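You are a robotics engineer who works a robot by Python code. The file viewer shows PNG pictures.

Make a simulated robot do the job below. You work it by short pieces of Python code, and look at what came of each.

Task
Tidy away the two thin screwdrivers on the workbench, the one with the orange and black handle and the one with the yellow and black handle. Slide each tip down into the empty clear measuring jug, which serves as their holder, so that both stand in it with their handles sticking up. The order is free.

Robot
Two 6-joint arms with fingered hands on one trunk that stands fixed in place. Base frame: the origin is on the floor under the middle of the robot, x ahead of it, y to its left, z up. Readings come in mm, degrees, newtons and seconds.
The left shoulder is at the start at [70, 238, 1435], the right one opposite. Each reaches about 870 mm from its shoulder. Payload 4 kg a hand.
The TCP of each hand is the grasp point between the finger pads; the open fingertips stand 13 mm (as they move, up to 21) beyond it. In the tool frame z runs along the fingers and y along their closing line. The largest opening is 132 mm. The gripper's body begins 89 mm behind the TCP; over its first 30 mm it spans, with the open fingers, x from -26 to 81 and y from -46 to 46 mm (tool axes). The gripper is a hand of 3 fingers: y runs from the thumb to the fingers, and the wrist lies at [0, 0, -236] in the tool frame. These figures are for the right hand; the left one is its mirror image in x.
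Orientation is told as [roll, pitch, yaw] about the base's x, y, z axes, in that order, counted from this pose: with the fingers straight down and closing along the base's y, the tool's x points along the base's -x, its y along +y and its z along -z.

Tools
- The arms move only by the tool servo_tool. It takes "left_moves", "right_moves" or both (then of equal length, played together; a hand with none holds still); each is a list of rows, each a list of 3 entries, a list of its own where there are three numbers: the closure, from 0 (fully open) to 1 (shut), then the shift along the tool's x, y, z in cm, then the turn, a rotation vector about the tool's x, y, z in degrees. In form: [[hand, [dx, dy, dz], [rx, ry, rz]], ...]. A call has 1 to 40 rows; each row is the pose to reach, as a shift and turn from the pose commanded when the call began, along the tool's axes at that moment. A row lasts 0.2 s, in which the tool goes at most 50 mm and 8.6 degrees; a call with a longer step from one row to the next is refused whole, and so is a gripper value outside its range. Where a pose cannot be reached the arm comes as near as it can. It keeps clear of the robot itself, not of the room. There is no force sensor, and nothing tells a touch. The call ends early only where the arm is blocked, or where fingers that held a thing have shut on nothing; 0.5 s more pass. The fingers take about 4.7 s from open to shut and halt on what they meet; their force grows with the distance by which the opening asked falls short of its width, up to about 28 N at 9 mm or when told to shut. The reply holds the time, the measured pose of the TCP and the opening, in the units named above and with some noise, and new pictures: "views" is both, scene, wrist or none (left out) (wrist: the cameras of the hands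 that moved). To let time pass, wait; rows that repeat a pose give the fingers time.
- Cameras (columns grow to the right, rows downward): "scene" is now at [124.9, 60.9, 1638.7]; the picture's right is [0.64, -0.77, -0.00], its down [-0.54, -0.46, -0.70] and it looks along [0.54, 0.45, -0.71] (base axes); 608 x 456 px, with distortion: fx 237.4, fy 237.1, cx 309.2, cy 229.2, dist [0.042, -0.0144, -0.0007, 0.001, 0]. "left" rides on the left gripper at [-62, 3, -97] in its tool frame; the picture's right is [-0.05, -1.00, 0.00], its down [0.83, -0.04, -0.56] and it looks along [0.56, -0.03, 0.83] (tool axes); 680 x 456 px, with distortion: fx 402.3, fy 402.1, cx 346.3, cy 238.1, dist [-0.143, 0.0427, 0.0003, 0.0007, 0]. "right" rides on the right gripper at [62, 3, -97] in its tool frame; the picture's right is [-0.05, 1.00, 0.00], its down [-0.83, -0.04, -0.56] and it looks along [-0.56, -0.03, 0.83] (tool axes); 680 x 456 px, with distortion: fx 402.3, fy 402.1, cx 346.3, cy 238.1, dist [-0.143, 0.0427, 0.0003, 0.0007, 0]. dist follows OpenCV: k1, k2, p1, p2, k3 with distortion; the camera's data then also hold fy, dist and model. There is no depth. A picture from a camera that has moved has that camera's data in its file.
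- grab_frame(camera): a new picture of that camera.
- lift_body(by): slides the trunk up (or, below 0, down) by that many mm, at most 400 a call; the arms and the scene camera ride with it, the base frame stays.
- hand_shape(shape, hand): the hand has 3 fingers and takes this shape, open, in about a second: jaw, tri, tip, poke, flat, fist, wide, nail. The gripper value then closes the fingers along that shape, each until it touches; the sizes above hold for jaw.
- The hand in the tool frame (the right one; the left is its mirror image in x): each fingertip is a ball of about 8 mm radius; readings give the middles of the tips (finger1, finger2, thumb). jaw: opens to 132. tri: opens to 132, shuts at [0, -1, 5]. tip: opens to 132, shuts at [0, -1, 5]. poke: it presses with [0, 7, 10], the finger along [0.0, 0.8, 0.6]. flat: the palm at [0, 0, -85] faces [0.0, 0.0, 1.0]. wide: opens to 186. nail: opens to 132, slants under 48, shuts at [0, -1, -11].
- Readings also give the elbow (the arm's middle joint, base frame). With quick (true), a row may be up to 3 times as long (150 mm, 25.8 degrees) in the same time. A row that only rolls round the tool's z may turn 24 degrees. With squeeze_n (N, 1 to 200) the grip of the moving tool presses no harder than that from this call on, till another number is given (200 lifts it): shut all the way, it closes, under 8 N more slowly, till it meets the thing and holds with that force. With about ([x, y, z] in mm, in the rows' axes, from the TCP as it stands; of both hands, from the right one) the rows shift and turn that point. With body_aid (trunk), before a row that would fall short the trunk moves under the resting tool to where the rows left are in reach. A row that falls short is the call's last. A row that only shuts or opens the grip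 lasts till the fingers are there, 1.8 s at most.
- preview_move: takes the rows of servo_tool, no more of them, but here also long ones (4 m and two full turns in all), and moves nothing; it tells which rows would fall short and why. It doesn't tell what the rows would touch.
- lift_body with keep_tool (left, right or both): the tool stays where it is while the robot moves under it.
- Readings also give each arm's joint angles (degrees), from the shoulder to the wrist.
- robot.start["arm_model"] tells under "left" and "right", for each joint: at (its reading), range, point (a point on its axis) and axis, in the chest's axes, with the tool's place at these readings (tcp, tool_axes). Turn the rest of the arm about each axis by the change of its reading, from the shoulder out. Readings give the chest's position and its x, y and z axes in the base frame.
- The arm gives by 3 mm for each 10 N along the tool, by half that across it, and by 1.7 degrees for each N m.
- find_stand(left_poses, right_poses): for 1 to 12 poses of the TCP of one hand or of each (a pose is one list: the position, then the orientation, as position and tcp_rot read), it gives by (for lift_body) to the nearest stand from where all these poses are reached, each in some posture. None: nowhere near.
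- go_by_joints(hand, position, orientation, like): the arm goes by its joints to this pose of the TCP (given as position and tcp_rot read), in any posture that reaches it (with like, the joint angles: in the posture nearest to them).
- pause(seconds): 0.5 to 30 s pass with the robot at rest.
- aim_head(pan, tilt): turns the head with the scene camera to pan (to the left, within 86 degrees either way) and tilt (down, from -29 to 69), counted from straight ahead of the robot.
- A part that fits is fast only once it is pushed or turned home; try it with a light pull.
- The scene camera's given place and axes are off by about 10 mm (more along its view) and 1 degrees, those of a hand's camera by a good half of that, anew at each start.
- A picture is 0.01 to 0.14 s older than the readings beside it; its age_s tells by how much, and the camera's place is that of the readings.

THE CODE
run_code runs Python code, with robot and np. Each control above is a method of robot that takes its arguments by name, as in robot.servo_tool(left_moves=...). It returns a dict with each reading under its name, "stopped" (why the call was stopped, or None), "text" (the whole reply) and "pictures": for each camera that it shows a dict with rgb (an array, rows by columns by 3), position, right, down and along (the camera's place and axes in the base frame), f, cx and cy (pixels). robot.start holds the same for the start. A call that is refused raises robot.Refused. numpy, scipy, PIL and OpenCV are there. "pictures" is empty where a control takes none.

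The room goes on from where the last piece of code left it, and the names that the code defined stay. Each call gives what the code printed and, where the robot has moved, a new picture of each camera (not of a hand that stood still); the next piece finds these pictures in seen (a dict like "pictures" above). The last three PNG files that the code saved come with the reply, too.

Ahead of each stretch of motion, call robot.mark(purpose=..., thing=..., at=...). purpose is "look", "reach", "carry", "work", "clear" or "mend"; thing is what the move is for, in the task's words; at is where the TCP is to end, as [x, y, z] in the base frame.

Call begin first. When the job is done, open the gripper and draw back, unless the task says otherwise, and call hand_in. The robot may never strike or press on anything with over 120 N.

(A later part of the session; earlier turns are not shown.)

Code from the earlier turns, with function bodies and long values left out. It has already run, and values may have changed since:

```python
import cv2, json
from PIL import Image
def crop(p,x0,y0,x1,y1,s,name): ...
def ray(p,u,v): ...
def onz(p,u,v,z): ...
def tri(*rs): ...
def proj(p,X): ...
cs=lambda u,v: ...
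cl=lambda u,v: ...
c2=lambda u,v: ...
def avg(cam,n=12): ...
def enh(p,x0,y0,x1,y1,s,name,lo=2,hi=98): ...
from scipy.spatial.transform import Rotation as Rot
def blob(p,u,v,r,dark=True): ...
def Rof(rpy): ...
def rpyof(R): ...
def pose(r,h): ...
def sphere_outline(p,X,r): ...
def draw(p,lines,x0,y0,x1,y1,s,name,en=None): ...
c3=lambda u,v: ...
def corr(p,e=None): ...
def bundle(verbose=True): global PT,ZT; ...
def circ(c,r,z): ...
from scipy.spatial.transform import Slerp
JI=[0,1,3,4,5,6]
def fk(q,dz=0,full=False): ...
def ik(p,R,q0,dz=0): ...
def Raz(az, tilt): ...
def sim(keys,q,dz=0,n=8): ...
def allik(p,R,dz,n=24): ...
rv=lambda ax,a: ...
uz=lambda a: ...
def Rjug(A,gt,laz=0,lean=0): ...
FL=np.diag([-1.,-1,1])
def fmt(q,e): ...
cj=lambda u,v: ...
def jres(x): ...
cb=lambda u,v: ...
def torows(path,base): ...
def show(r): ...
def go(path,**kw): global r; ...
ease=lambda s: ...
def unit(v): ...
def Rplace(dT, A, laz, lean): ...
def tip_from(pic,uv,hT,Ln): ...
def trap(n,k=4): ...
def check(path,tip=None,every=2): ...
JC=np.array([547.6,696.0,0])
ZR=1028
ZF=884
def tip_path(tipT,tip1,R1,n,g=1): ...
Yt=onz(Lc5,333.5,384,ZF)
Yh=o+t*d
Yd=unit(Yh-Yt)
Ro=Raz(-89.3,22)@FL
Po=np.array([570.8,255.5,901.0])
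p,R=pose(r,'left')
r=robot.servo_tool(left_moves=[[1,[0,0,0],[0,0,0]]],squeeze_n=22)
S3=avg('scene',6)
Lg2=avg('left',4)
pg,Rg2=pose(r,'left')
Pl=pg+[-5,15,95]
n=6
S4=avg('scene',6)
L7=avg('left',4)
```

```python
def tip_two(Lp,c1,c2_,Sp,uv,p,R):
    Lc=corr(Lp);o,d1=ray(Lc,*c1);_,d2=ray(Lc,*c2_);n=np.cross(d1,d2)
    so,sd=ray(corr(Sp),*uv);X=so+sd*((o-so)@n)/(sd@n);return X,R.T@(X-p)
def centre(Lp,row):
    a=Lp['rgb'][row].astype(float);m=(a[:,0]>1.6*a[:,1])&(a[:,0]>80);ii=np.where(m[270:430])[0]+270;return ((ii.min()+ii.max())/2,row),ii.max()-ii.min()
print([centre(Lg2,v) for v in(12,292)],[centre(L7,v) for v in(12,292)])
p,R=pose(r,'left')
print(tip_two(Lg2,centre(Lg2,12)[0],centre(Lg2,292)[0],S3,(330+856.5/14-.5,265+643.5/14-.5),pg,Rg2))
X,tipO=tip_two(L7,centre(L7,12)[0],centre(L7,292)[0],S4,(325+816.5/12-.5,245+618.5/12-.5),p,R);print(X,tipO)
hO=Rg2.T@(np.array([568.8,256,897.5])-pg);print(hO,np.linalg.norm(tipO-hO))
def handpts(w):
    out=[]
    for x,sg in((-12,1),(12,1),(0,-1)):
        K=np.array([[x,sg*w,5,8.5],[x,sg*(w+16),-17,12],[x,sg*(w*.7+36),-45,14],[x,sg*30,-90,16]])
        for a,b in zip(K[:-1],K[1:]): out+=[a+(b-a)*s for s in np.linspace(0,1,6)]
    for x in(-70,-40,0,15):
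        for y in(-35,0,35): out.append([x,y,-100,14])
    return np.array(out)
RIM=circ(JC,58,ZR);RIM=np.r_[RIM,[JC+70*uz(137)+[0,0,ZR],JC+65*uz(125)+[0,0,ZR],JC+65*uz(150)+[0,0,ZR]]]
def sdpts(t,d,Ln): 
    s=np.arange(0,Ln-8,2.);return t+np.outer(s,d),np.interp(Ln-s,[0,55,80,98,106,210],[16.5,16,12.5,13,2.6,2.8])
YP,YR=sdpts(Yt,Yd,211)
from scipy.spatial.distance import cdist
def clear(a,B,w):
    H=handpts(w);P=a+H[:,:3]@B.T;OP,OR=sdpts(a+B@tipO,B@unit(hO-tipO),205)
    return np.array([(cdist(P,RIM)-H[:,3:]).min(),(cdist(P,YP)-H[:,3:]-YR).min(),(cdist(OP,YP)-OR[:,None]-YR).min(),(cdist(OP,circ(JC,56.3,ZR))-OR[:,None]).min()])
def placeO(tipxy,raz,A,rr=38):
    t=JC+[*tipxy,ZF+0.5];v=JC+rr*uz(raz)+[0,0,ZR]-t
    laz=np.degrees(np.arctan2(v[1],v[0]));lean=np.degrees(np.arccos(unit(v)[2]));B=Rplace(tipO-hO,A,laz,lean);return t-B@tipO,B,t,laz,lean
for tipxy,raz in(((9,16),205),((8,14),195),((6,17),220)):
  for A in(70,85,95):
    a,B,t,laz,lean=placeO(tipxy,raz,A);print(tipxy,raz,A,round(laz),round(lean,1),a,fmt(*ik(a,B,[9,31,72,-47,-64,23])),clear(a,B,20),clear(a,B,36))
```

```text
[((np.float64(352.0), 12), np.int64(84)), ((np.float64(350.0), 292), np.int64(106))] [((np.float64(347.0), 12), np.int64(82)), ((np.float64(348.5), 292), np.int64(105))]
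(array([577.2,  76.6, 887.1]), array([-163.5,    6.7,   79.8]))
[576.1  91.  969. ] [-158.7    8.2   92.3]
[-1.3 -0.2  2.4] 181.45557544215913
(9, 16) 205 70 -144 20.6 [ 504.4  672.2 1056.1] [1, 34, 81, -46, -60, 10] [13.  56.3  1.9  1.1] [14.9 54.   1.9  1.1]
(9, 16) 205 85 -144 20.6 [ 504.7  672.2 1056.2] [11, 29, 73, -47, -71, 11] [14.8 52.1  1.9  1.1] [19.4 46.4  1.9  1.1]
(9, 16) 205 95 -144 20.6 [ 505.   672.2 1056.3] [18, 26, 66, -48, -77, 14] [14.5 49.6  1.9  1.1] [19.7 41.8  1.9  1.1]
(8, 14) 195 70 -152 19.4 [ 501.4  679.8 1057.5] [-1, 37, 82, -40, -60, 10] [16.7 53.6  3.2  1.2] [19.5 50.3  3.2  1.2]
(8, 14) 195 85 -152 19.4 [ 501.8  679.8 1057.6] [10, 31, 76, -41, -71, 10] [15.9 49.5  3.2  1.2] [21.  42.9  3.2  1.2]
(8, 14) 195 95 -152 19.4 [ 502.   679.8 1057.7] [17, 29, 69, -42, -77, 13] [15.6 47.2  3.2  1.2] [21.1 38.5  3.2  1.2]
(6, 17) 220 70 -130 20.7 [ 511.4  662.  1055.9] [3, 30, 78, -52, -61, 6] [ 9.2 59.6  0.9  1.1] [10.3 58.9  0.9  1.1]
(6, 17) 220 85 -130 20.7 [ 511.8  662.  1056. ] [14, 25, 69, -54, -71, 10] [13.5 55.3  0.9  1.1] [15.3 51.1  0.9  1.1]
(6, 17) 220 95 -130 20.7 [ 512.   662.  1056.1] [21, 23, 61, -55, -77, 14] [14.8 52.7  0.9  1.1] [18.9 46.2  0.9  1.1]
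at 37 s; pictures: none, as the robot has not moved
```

```python
Ra=Rplace(tipO-hO,80,215,10);Pa=JC+[-15,-2,1058]-Ra@tipO
ql,e=ik(p,R,np.array(r['left_joint angles'])[JI]);qa,e=ik(Pa,Ra,[14,44,92,-27,-84,-8]);print(Pa,fmt(qa,e))
sl=Slerp([0,1],Rot.from_matrix([R,Ra]));path=[]
for s in trap(23):
    a=p+(Pa-p)*s;a[2]=p[2]+(Pa[2]-p[2])*(1-(1-s)**2.2);path.append((1,a,sl(min(s,1)).as_matrix()))
check(path,tipO)
```

```text
[ 506.5  674.3 1238.8] [15, 48, 99, -17, -92, -17]
0 1 [ 563.9  277.4 1002.4] [30, 16, 72, 36, -103, 1] [575.2  96.5 972.2]
2 1 [ 560.2  302.5 1034.1] [30, 18, 78, 32, -108, 2] [570.8 125.3 986.7]
4 1 [ 554.4  342.7 1079.7] [32, 21, 86, 27, -115, 1] [ 564.3  174.8 1005.7]
5 1 [ 551.5  362.8 1100.1] [31, 23, 88, 25, -115, -1]!12 [ 561.2  201.1 1013.5]
6 1 [ 548.6  382.9 1119. ] [31, 25, 91, 23, -115, -2]!21 [ 558.3  228.3 1020.3]
7 1 [ 545.7  403.  1136.5] [31, 27, 93, 21, -115, -4]!28 [ 555.6  256.4 1026.1]
8 1 [ 542.8  423.1 1152.4] [30, 29, 95, 18, -115, -6]!33 [ 553.1  285.4 1031.2]
9 1 [ 539.9  443.2 1166.9] [30, 30, 96, 15, -115, -9]!34 [ 550.7  315.2 1035.5]
10 1 [ 537.   463.3 1179.9] [30, 31, 97, 11, -115, -11]!34 [ 548.4  345.8 1039.1]
11 1 [ 534.1  483.4 1191.6] [31, 32, 98, 6, -115, -14]!30 [ 546.3  377.  1042.2]
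12 1 [ 531.2  503.5 1201.8] [31, 32, 99, 2, -115, -17]!24 [ 544.4  408.9 1044.8]
13 1 [ 528.3  523.6 1210.7] [31, 33, 99, -2, -115, -20]!16 [ 542.6  441.3 1047. ]
14 1 [ 525.4  543.7 1218.3] [30, 34, 100, -5, -115, -22]!5 [ 540.9  474.2 1048.9]
16 1 [ 519.6  583.8 1229.7] [27, 38, 102, -9, -110, -23] [ 537.9  541.1 1051.9]
18 1 [ 513.8  624.  1236.3] [22, 43, 101, -12, -103, -22] [ 535.3  608.9 1054.5]
20 1 [ 508.7  659.2 1238.6] [17, 47, 100, -15, -96, -19] [ 533.4  668.5 1056.8]
22 1 [ 506.5  674.3 1238.8] [15, 48, 99, -17, -92, -17] [ 532.6  694.  1058. ]
max step [31.1  4.5]
left hand would fall short: row 6, 7, 8, 9, 10, 11, 12, 13, 14, 15, 16, 17, 18, 19 (row 6: joint 5 at its end (1 is at the shoulder); short by 27.0 mm and 4.0 degrees; another posture of the arm reaches the last pose; with body_aid the robot looks for a place from which the rows are in reach)
left fingertips at the last pose, as now bent (base frame): [[531.0, 668.0, 1227.0], [525.0, 679.0, 1249.0], [488.0, 681.0, 1235.0]]
at 37 s; pictures: scene
```

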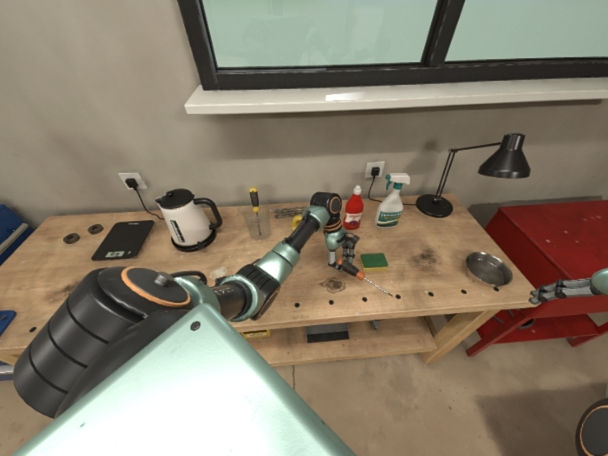

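```python
path=[]
for s in trap(24):
    a,B=fk(ql+(qa-ql)*s);path.append((1,a+np.array([-25,0,52])*np.sin(np.pi*s**1.7),B))
check(path,tipO,1)
```

```text
0 1 [564.5 278.7 995.4] [30, 16, 71, 36, -102, 0] [576.4  97.8 965.5]
1 1 [564.  291.3 995.1] [29, 17, 72, 34, -102, 0] [576.8 111.6 959. ]
2 1 [562.9 310.2 995.9] [29, 18, 73, 33, -101, -1] [576.8 132.7 950.6]
3 1 [560.6 335.4 999. ] [28, 20, 75, 30, -101, -1] [576.  161.6 941.5]
4 1 [ 557.5  360.5 1004.4] [27, 22, 78, 28, -102, -2] [574.5 191.3 934.9]
5 1 [ 553.8  385.4 1011.9] [26, 24, 80, 26, -102, -2] [572.1 221.6 930.7]
6 1 [ 549.5  409.9 1021.4] [25, 26, 82, 24, -102, -3] [569.1 252.4 928.8]
7 1 [ 544.7  434.1 1032.8] [24, 28, 85, 22, -103, -3] [565.5 283.7 929.2]
8 1 [ 539.4  457.6 1045.9] [23, 30, 87, 21, -103, -4] [561.3 315.2 931.8]
9 1 [ 533.9  480.6 1060.5] [22, 32, 89, 19, -103, -4] [556.8 346.9 936.5]
10 1 [ 528.3  502.7 1076.4] [21, 35, 91, 17, -104, -5] [551.9 378.6 943. ]
11 1 [ 522.7  524.1 1093.1] [21, 37, 94, 16, -104, -6] [547.  410.1 951.1]
12 1 [ 517.3  544.4 1110.4] [20, 40, 95, 14, -104, -7] [542.2 441.3 960.4]
13 1 [ 512.3  563.8 1127.9] [19, 42, 97, 12, -104, -7] [537.7 472.  970.7]
14 1 [ 507.9  582.  1145.1] [18, 44, 98, 10, -103, -8] [533.7 502.1 981.6]
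15 1 [ 504.4  598.9 1161.6] [18, 46, 99, 8, -103, -9] [530.4 531.5 992.7]
16 1 [ 501.8  614.6 1177.1] [17, 48, 100, 6, -102, -10] [ 528.   560.  1003.6]
17 1 [ 500.3  628.8 1191.4] [16, 49, 101, 3, -101, -11] [ 526.6  587.4 1014.3]
18 1 [ 499.9  641.6 1204.2] [16, 50, 101, -1, -99, -12] [ 526.2  613.6 1024.5]
19 1 [ 500.6  652.9 1215.5] [15, 50, 100, -5, -98, -14] [ 526.9  638.5 1034.2]
20 1 [ 502.4  662.7 1225.5] [15, 49, 100, -9, -96, -15] [ 528.6  661.9 1043.6]
21 1 [ 504.3  668.9 1232.3] [15, 49, 99, -13, -94, -16] [ 530.5  678.4 1050.7]
22 1 [ 505.7  672.6 1236.7] [15, 48, 99, -15, -93, -17] [ 531.9  688.9 1055.5]
23 1 [ 506.5  674.3 1238.8] [15, 48, 99, -17, -92, -17] [ 532.6  694.  1058. ]
max step [27.8  4.4]
every row is in reach
left fingertips at the last pose, as now bent (base frame): [[531.0, 668.0, 1227.0], [525.0, 679.0, 1249.0], [488.0, 681.0, 1235.0]]
at 37 s; pictures: scene
```

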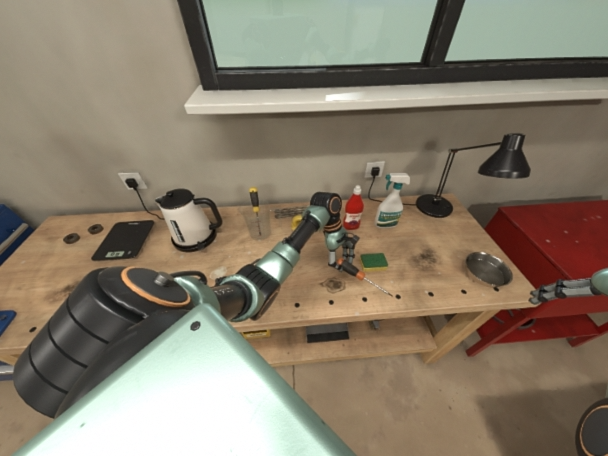

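```python
Ra=Rplace(tipO-hO,72,215,10);ta=JC+[-15,-2,1058];t0=p+R@tipO;Pa=ta-Ra@tipO
sl=Slerp([0,1],Rot.from_matrix([R,Ra]));path=[]
for s in trap(23):
    s=min(s,1);B=rv([0,0,1],-9*np.sin(np.pi*s))@rv([0,1,0],-5*np.sin(np.pi*s))@sl(s).as_matrix()
    t=t0+(ta-t0)*s;t[2]=t0[2]+(ta[2]-t0[2])*ease(min(1,s/0.9));path.append((1,t-B@tipO,B))
check(path,tipO)
```

```text
0 1 [565.5 279.5 999.3] [30, 16, 71, 36, -102, 0] [575.6  98.5 969.1]
2 1 [ 569.2  313.7 1018. ] [31, 19, 74, 32, -104, -4] [572.9 136.2 970.8]
4 1 [ 572.   364.8 1051.5] [31, 22, 79, 28, -107, -9] [568.5 196.5 977.8]
6 1 [ 570.5  411.9 1087.2] [31, 27, 85, 24, -108, -13] [564.2 256.8 988.9]
8 1 [ 564.6  455.6 1123.2] [29, 32, 92, 22, -108, -16] [ 559.8  317.1 1002.5]
10 1 [ 555.4  496.3 1157.3] [27, 37, 97, 20, -107, -18] [ 555.5  377.4 1017.2]
12 1 [ 544.2  534.3 1187.7] [24, 44, 102, 19, -104, -18] [ 551.1  437.7 1031.6]
14 1 [ 532.5  569.8 1212.6] [20, 50, 106, 16, -101, -17] [ 546.7  498.  1044.1]
16 1 [ 521.9  603.1 1230.3] [15, 55, 107, 12, -97, -16] [ 542.4  558.3 1053.3]
18 1 [ 513.4  635.  1239.1] [11, 58, 107, 5, -93, -14] [ 538.   618.6 1057.8]
20 1 [ 508.   662.5 1239.7] [8, 58, 105, -4, -89, -13] [ 534.2  671.4 1058. ]
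22 1 [ 506.3  674.3 1238.8] [7, 57, 104, -8, -87, -13] [ 532.6  694.  1058. ]
max step [30.8  5.1]
every row is in reach
left fingertips at the last pose, as now bent (base frame): [[530.0, 665.0, 1227.0], [526.0, 676.0, 1249.0], [489.0, 684.0, 1236.0]]
at 37 s; pictures: scene
```

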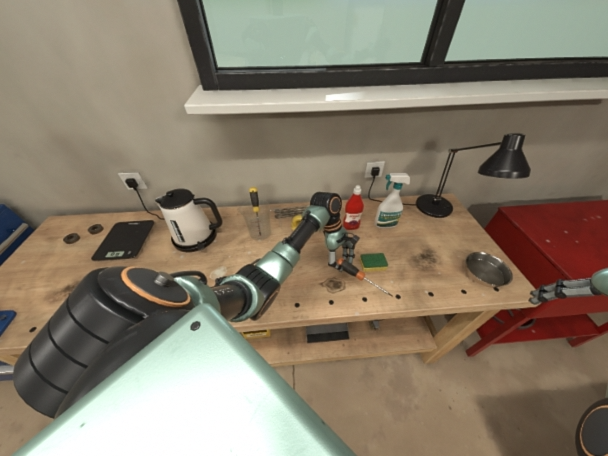

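```python
robot.mark(purpose='carry',thing='screwdriver with the orange and black handle',at=Pa.tolist())
go(path);p,R=pose(r,'left')
S5=avg('scene',8);S5['cam']='scene';L8=avg('left',4);L8['cam']='left';Sc=corr(S5)
draw(S5,[proj(Sc,circ(JC,47,ZF)),proj(Sc,circ(JC,58.5,ZR)),proj(Sc,Yt),proj(Sc,Yh),proj(Sc,p+R@tipO)],215,155,300,250,10,'a.png')
print([centre(L8,v) for v in(12,292)])
Image.fromarray(np.concatenate([cv2.resize(q['rgb'][0:330,270:430],None,fx=2.5,fy=2.5,interpolation=cv2.INTER_CUBIC) for q in(Lg2,L7,L8)],1)).save('b.png')
```

```text
stopped None t 42.6
  left_position [509.4, 673.7, 1239.5]
  left_tcp_rot [8.7, 68.0, -101.4]
  left_finger_gap 25.2
  left_fingertips [[-11.7, 21.2, 5.0], [11.8, 15.5, 4.4], [-0.8, -21.9, 3.7]]
  left_joint angles [6.1, 58.0, 0.0, 104.5, -6.9, -87.3, -12.0]
  chest position [3.1, 0.2, 1434.6]
[((np.float64(348.5), 12), np.int64(83)), ((np.float64(348.5), 292), np.int64(105))]
at 43 s; pictures: scene, left, a.png, b.png
```

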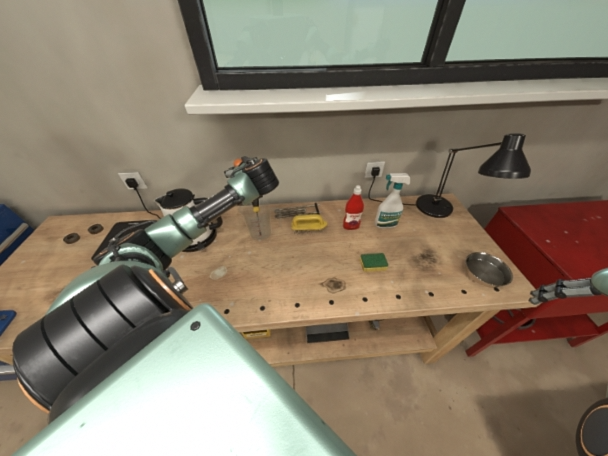

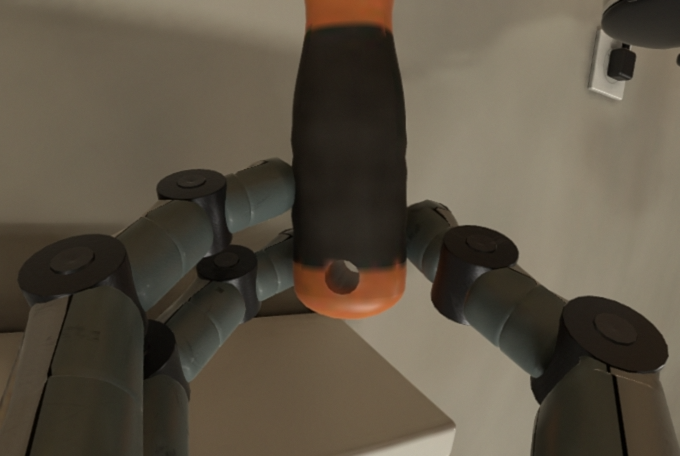

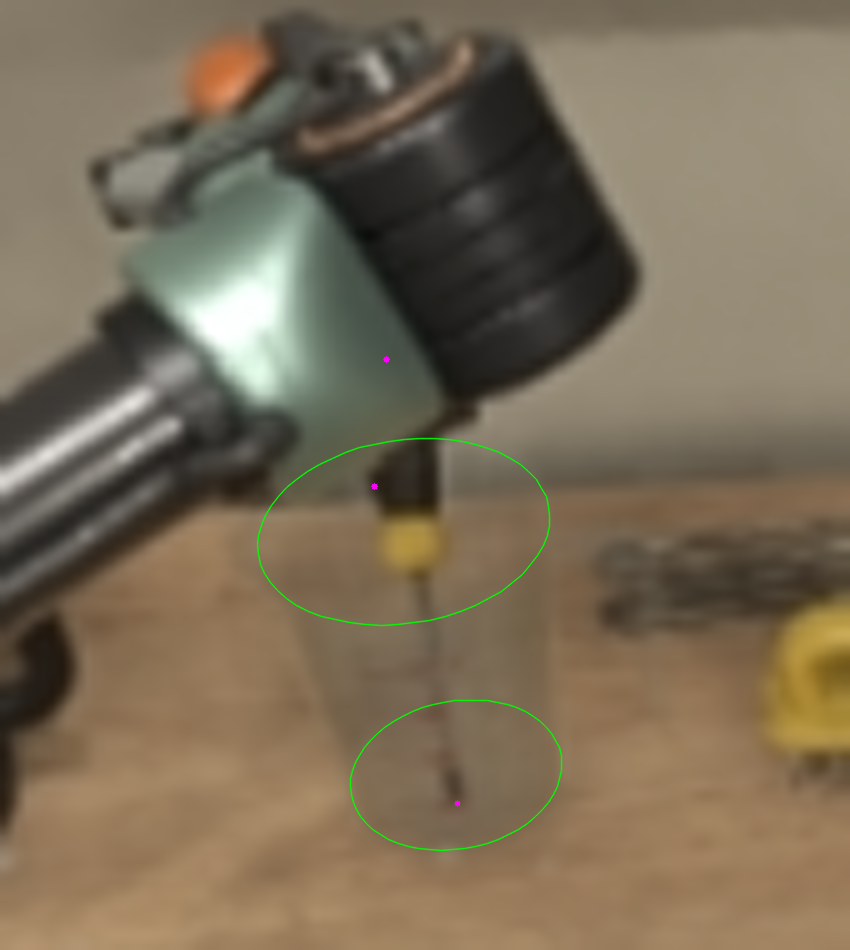

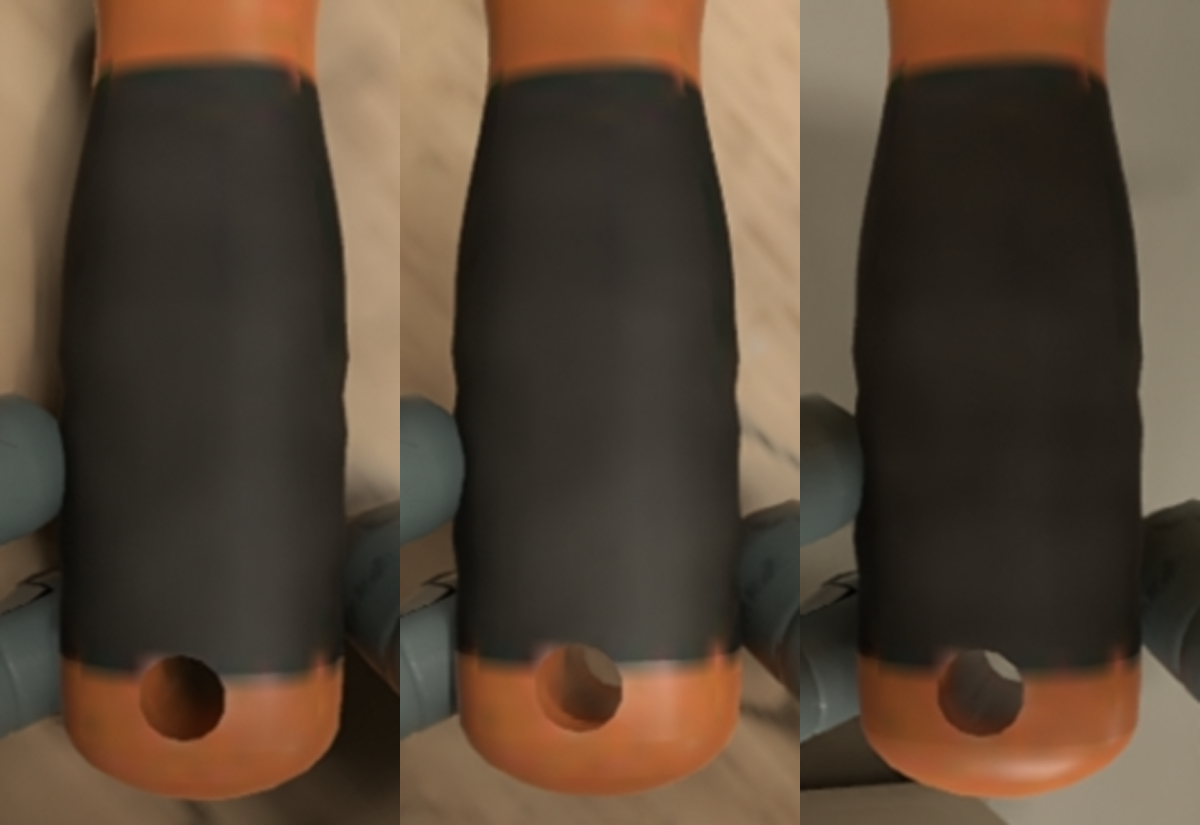

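```python
tipO=np.array([-161.3,7.3,85.5]);hO=np.array([-1.3,0.2,2.4])
a,B,t,laz,lean=placeO((6,16),205,78,rr=38);print(a,laz,lean)
path=tip_path(tipO,t,B,14)
for g,aa,BB in path[4:]: print(clear(aa,BB,20))
check(path,tipO,4)
robot.mark(purpose='carry',thing='screwdriver with the orange and black handle',at=a.tolist())
go(path);p,R=pose(r,'left');print(p+R@tipO-JC,clear(p,R,20))
S6=avg('scene',8);S6['cam']='scene';L9=avg('left',4);L9['cam']='left';Sc=corr(S6)
draw(S6,[proj(Sc,circ(JC,47,ZF)),proj(Sc,circ(JC,58.5,ZR)),proj(Sc,Yt),proj(Sc,Yh),proj(Sc,p+R@tipO)],215,170,300,250,10,'a.png')
draw(L9,[proj(corr(L9),circ(JC,58.5,ZR)[:36])],0,0,680,456,2,'b.png')
```

```text
[ 504.8  672.2 1056. ] -141.5935735134993 19.779790127521164
[141.1 115.9  22.1  39.7]
[123.  102.8  14.   38.2]
[104.2  90.6  12.4  36. ]
[85.4 80.4  3.  28.3]
[67.4 72.9  0.3 18.9]
[50.7 66.4  1.4 15.2]
[36.2 60.9  2.1  9.5]
[24.7 56.5  2.8  4.7]
[17.3 54.1  3.2  2.2]
[14.6 53.3  3.3  1.3]
0 1 [ 509.3  673.7 1236.9] [8, 56, 103, -9, -87, -14] [ 532.8  686.7 1056.2]
4 1 [ 507.6  673.4 1186.8] [5, 48, 99, -20, -81, -9] [ 538.6  693.8 1007.9]
8 1 [ 505.6  672.8 1110.3] [5, 37, 87, -37, -72, 1] [547.4 704.5 935.3]
12 1 [ 504.8  672.2 1058.7] [7, 30, 76, -50, -66, 11] [553.3 711.6 887. ]
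13 1 [ 504.8  672.2 1056. ] [7, 30, 75, -50, -66, 11] [553.6 712.  884.5]
max step [19.6  1.4]
every row is in reach
left fingertips at the last pose, as now bent (base frame): [[527.0, 668.0, 1046.0], [518.0, 676.0, 1068.0], [483.0, 681.0, 1050.0]]
stopped None t 46.3
  left_position [503.5, 671.3, 1054.4]
  left_tcp_rot [39.0, 74.9, -66.7]
  left_finger_gap 25.4
  left_fingertips [[-11.7, 21.2, 5.0], [11.8, 15.5, 4.4], [-0.8, -21.9, 3.7]]
  left_joint angles [5.4, 30.3, 0.0, 77.0, -49.5, -66.1, 11.1]
  chest position [4.1, 0.6, 1435.4]
[  3.5  15.1 882.6] [12.5 54.5  4.2 -0.9]
at 46 s; pictures: scene, left, a.png, b.png
```

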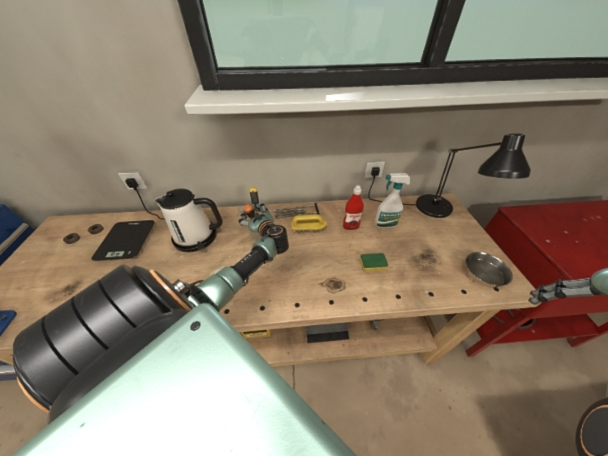

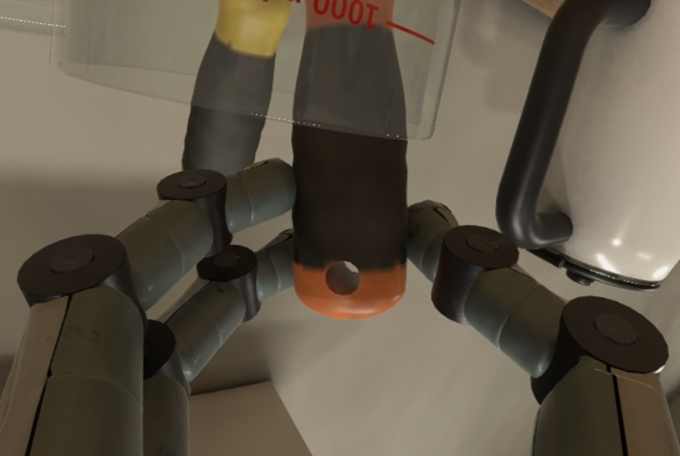

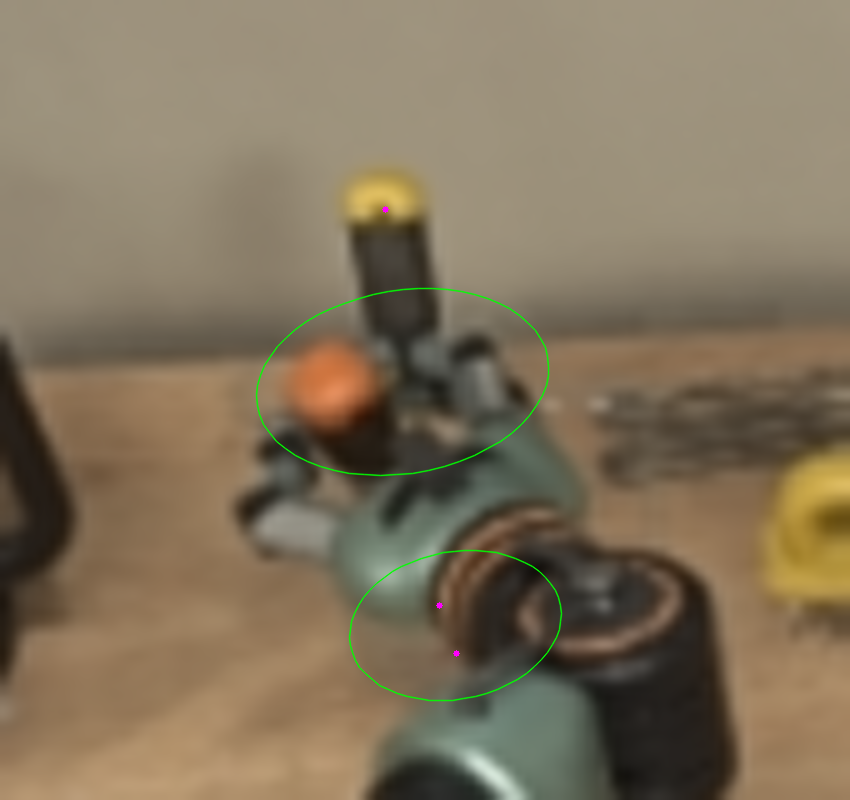

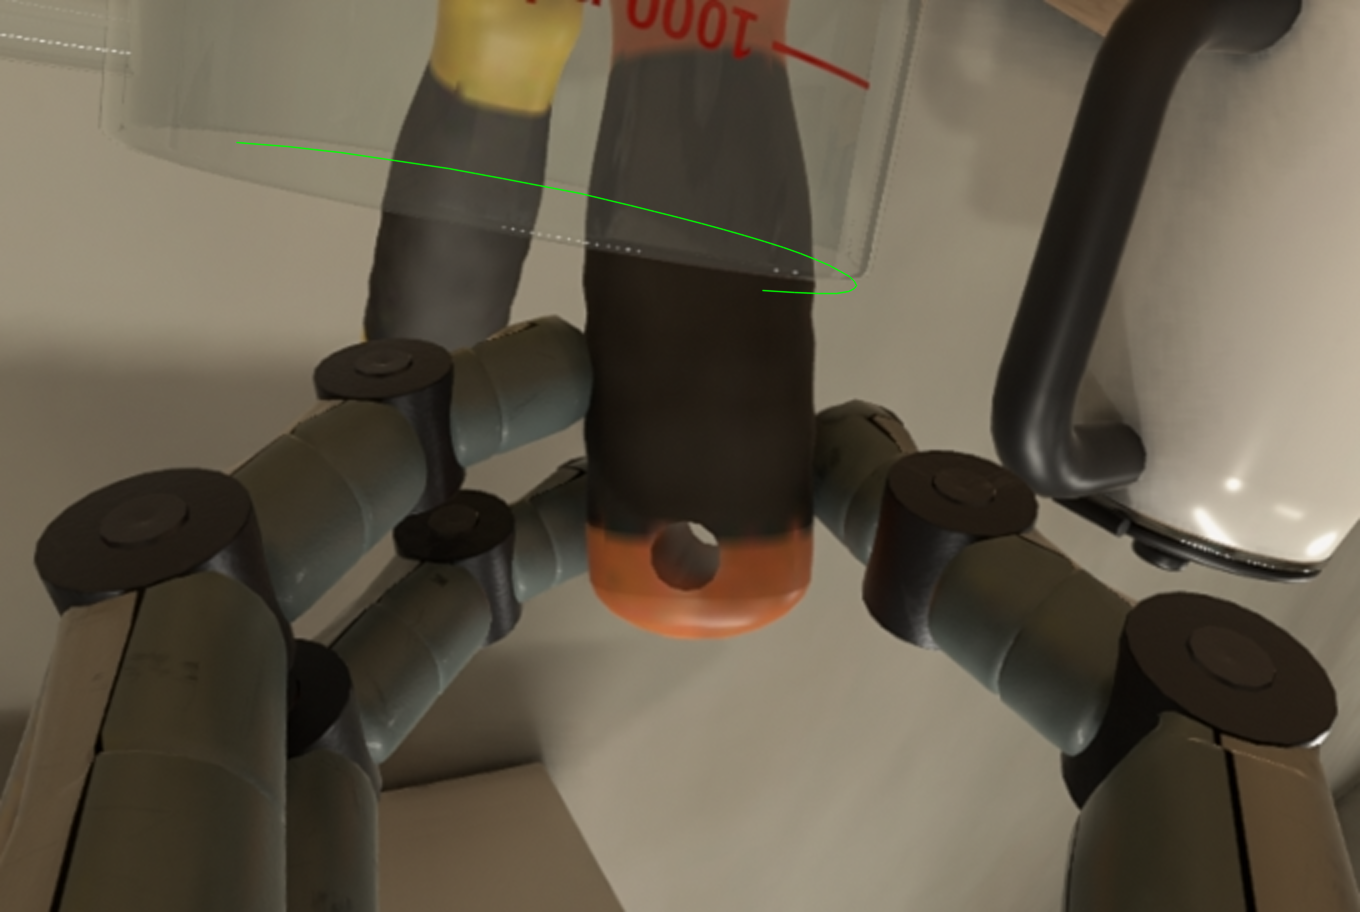

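```python
Pend=p-R[:,2]*130+[-20,-10,50]
robot.mark(purpose='clear',thing='screwdriver with the orange and black handle',at=Pend.tolist())
r=robot.servo_tool(left_moves=[[0.52,[0,0,0],[0,0,0]]]);show(r)
```

```text
stopped None t 47.6
  left_position [502.6, 672.0, 1054.5]
  left_tcp_rot [40.4, 75.0, -65.4]
  left_finger_gap 62.7
  left_fingertips [[-12.5, 38.5, 4.7], [11.9, 38.5, 6.2], [0.2, -40.6, 5.3]]
  left_joint angles [5.5, 30.1, 0.0, 76.6, -50.2, -65.9, 11.7]
  chest position [4.1, 1.0, 1435.4]
at 48 s; pictures: scene, left
```

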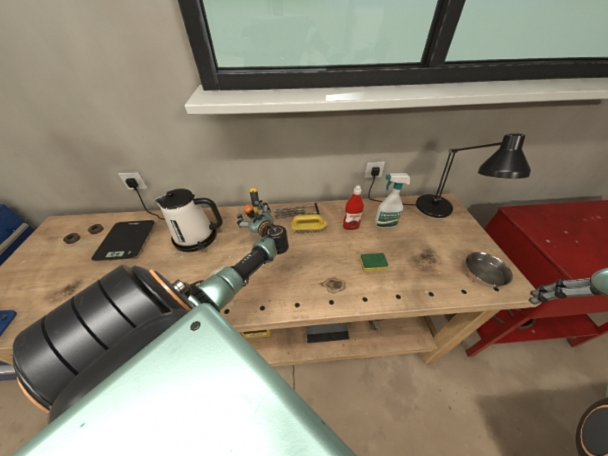

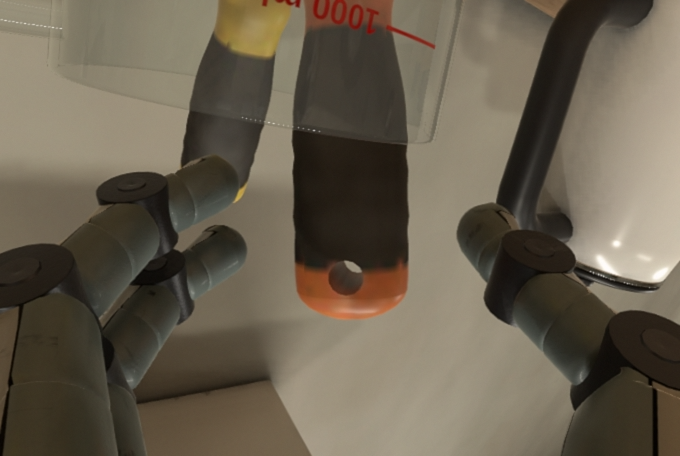

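```python
p,R=pose(r,'left');Pend=p-R[:,2]*185+[0,0,10];n=13
path=[(0.52*min(1,(n-1-i)/(n-2)),p+(Pend-p)*ease((i+1)/n),R) for i in range(n)]
pv=robot.preview_move(left_moves=torows(path,(p,R)))['text'];print(pv)
if pv.startswith('every row'):
    robot.mark(purpose='clear',thing='screwdriver with the orange and black handle',at=Pend.tolist())
    go(path)
    S7=avg('scene',8);S7['cam']='scene';Sc=corr(S7)
    draw(S7,[proj(Sc,circ(JC,47,ZF)),proj(Sc,circ(JC,58.5,ZR))],215,170,300,250,10,'a.png')
```

```text
every row is in reach
left fingertips at the last pose, as now bent (base frame): [[491.0, 490.0, 1096.0], [489.0, 497.0, 1119.0], [414.0, 513.0, 1094.0]]
stopped None t 50.6
  left_position [450.9, 498.3, 1101.7]
  left_tcp_rot [40.4, 75.0, -65.4]
  left_finger_gap 131.5
  left_fingertips [[-12.5, 73.9, 5.8], [11.6, 73.3, 4.7], [-0.5, -75.2, 3.2]]
  left_joint angles [-6.1, 8.7, 0.0, 107.7, -67.0, -78.8, -4.1]
  chest position [3.8, 0.2, 1435.4]
at 51 s; pictures: scene, left, a.png
```

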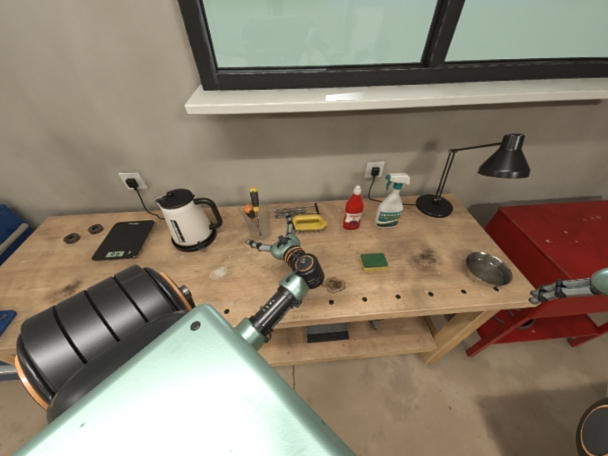

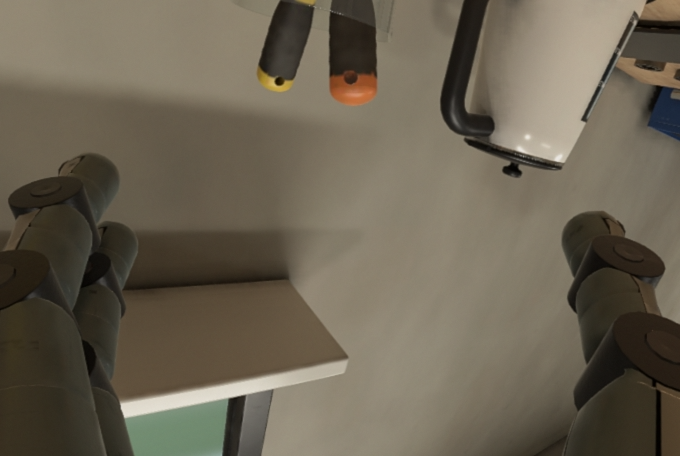

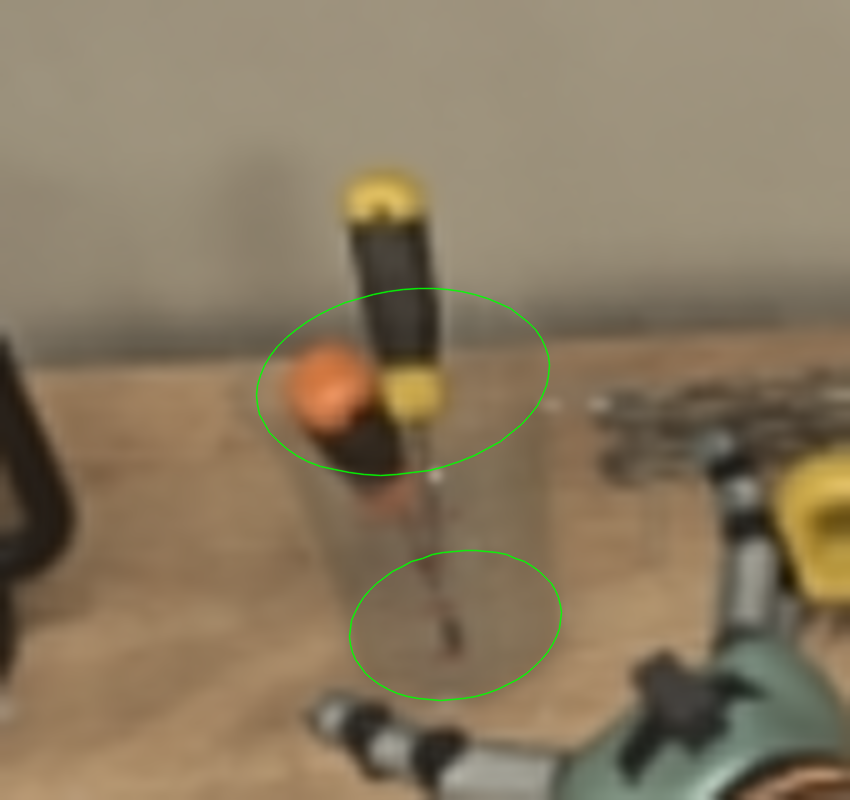

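Request:
hand_in()

```text
Handed in.
```

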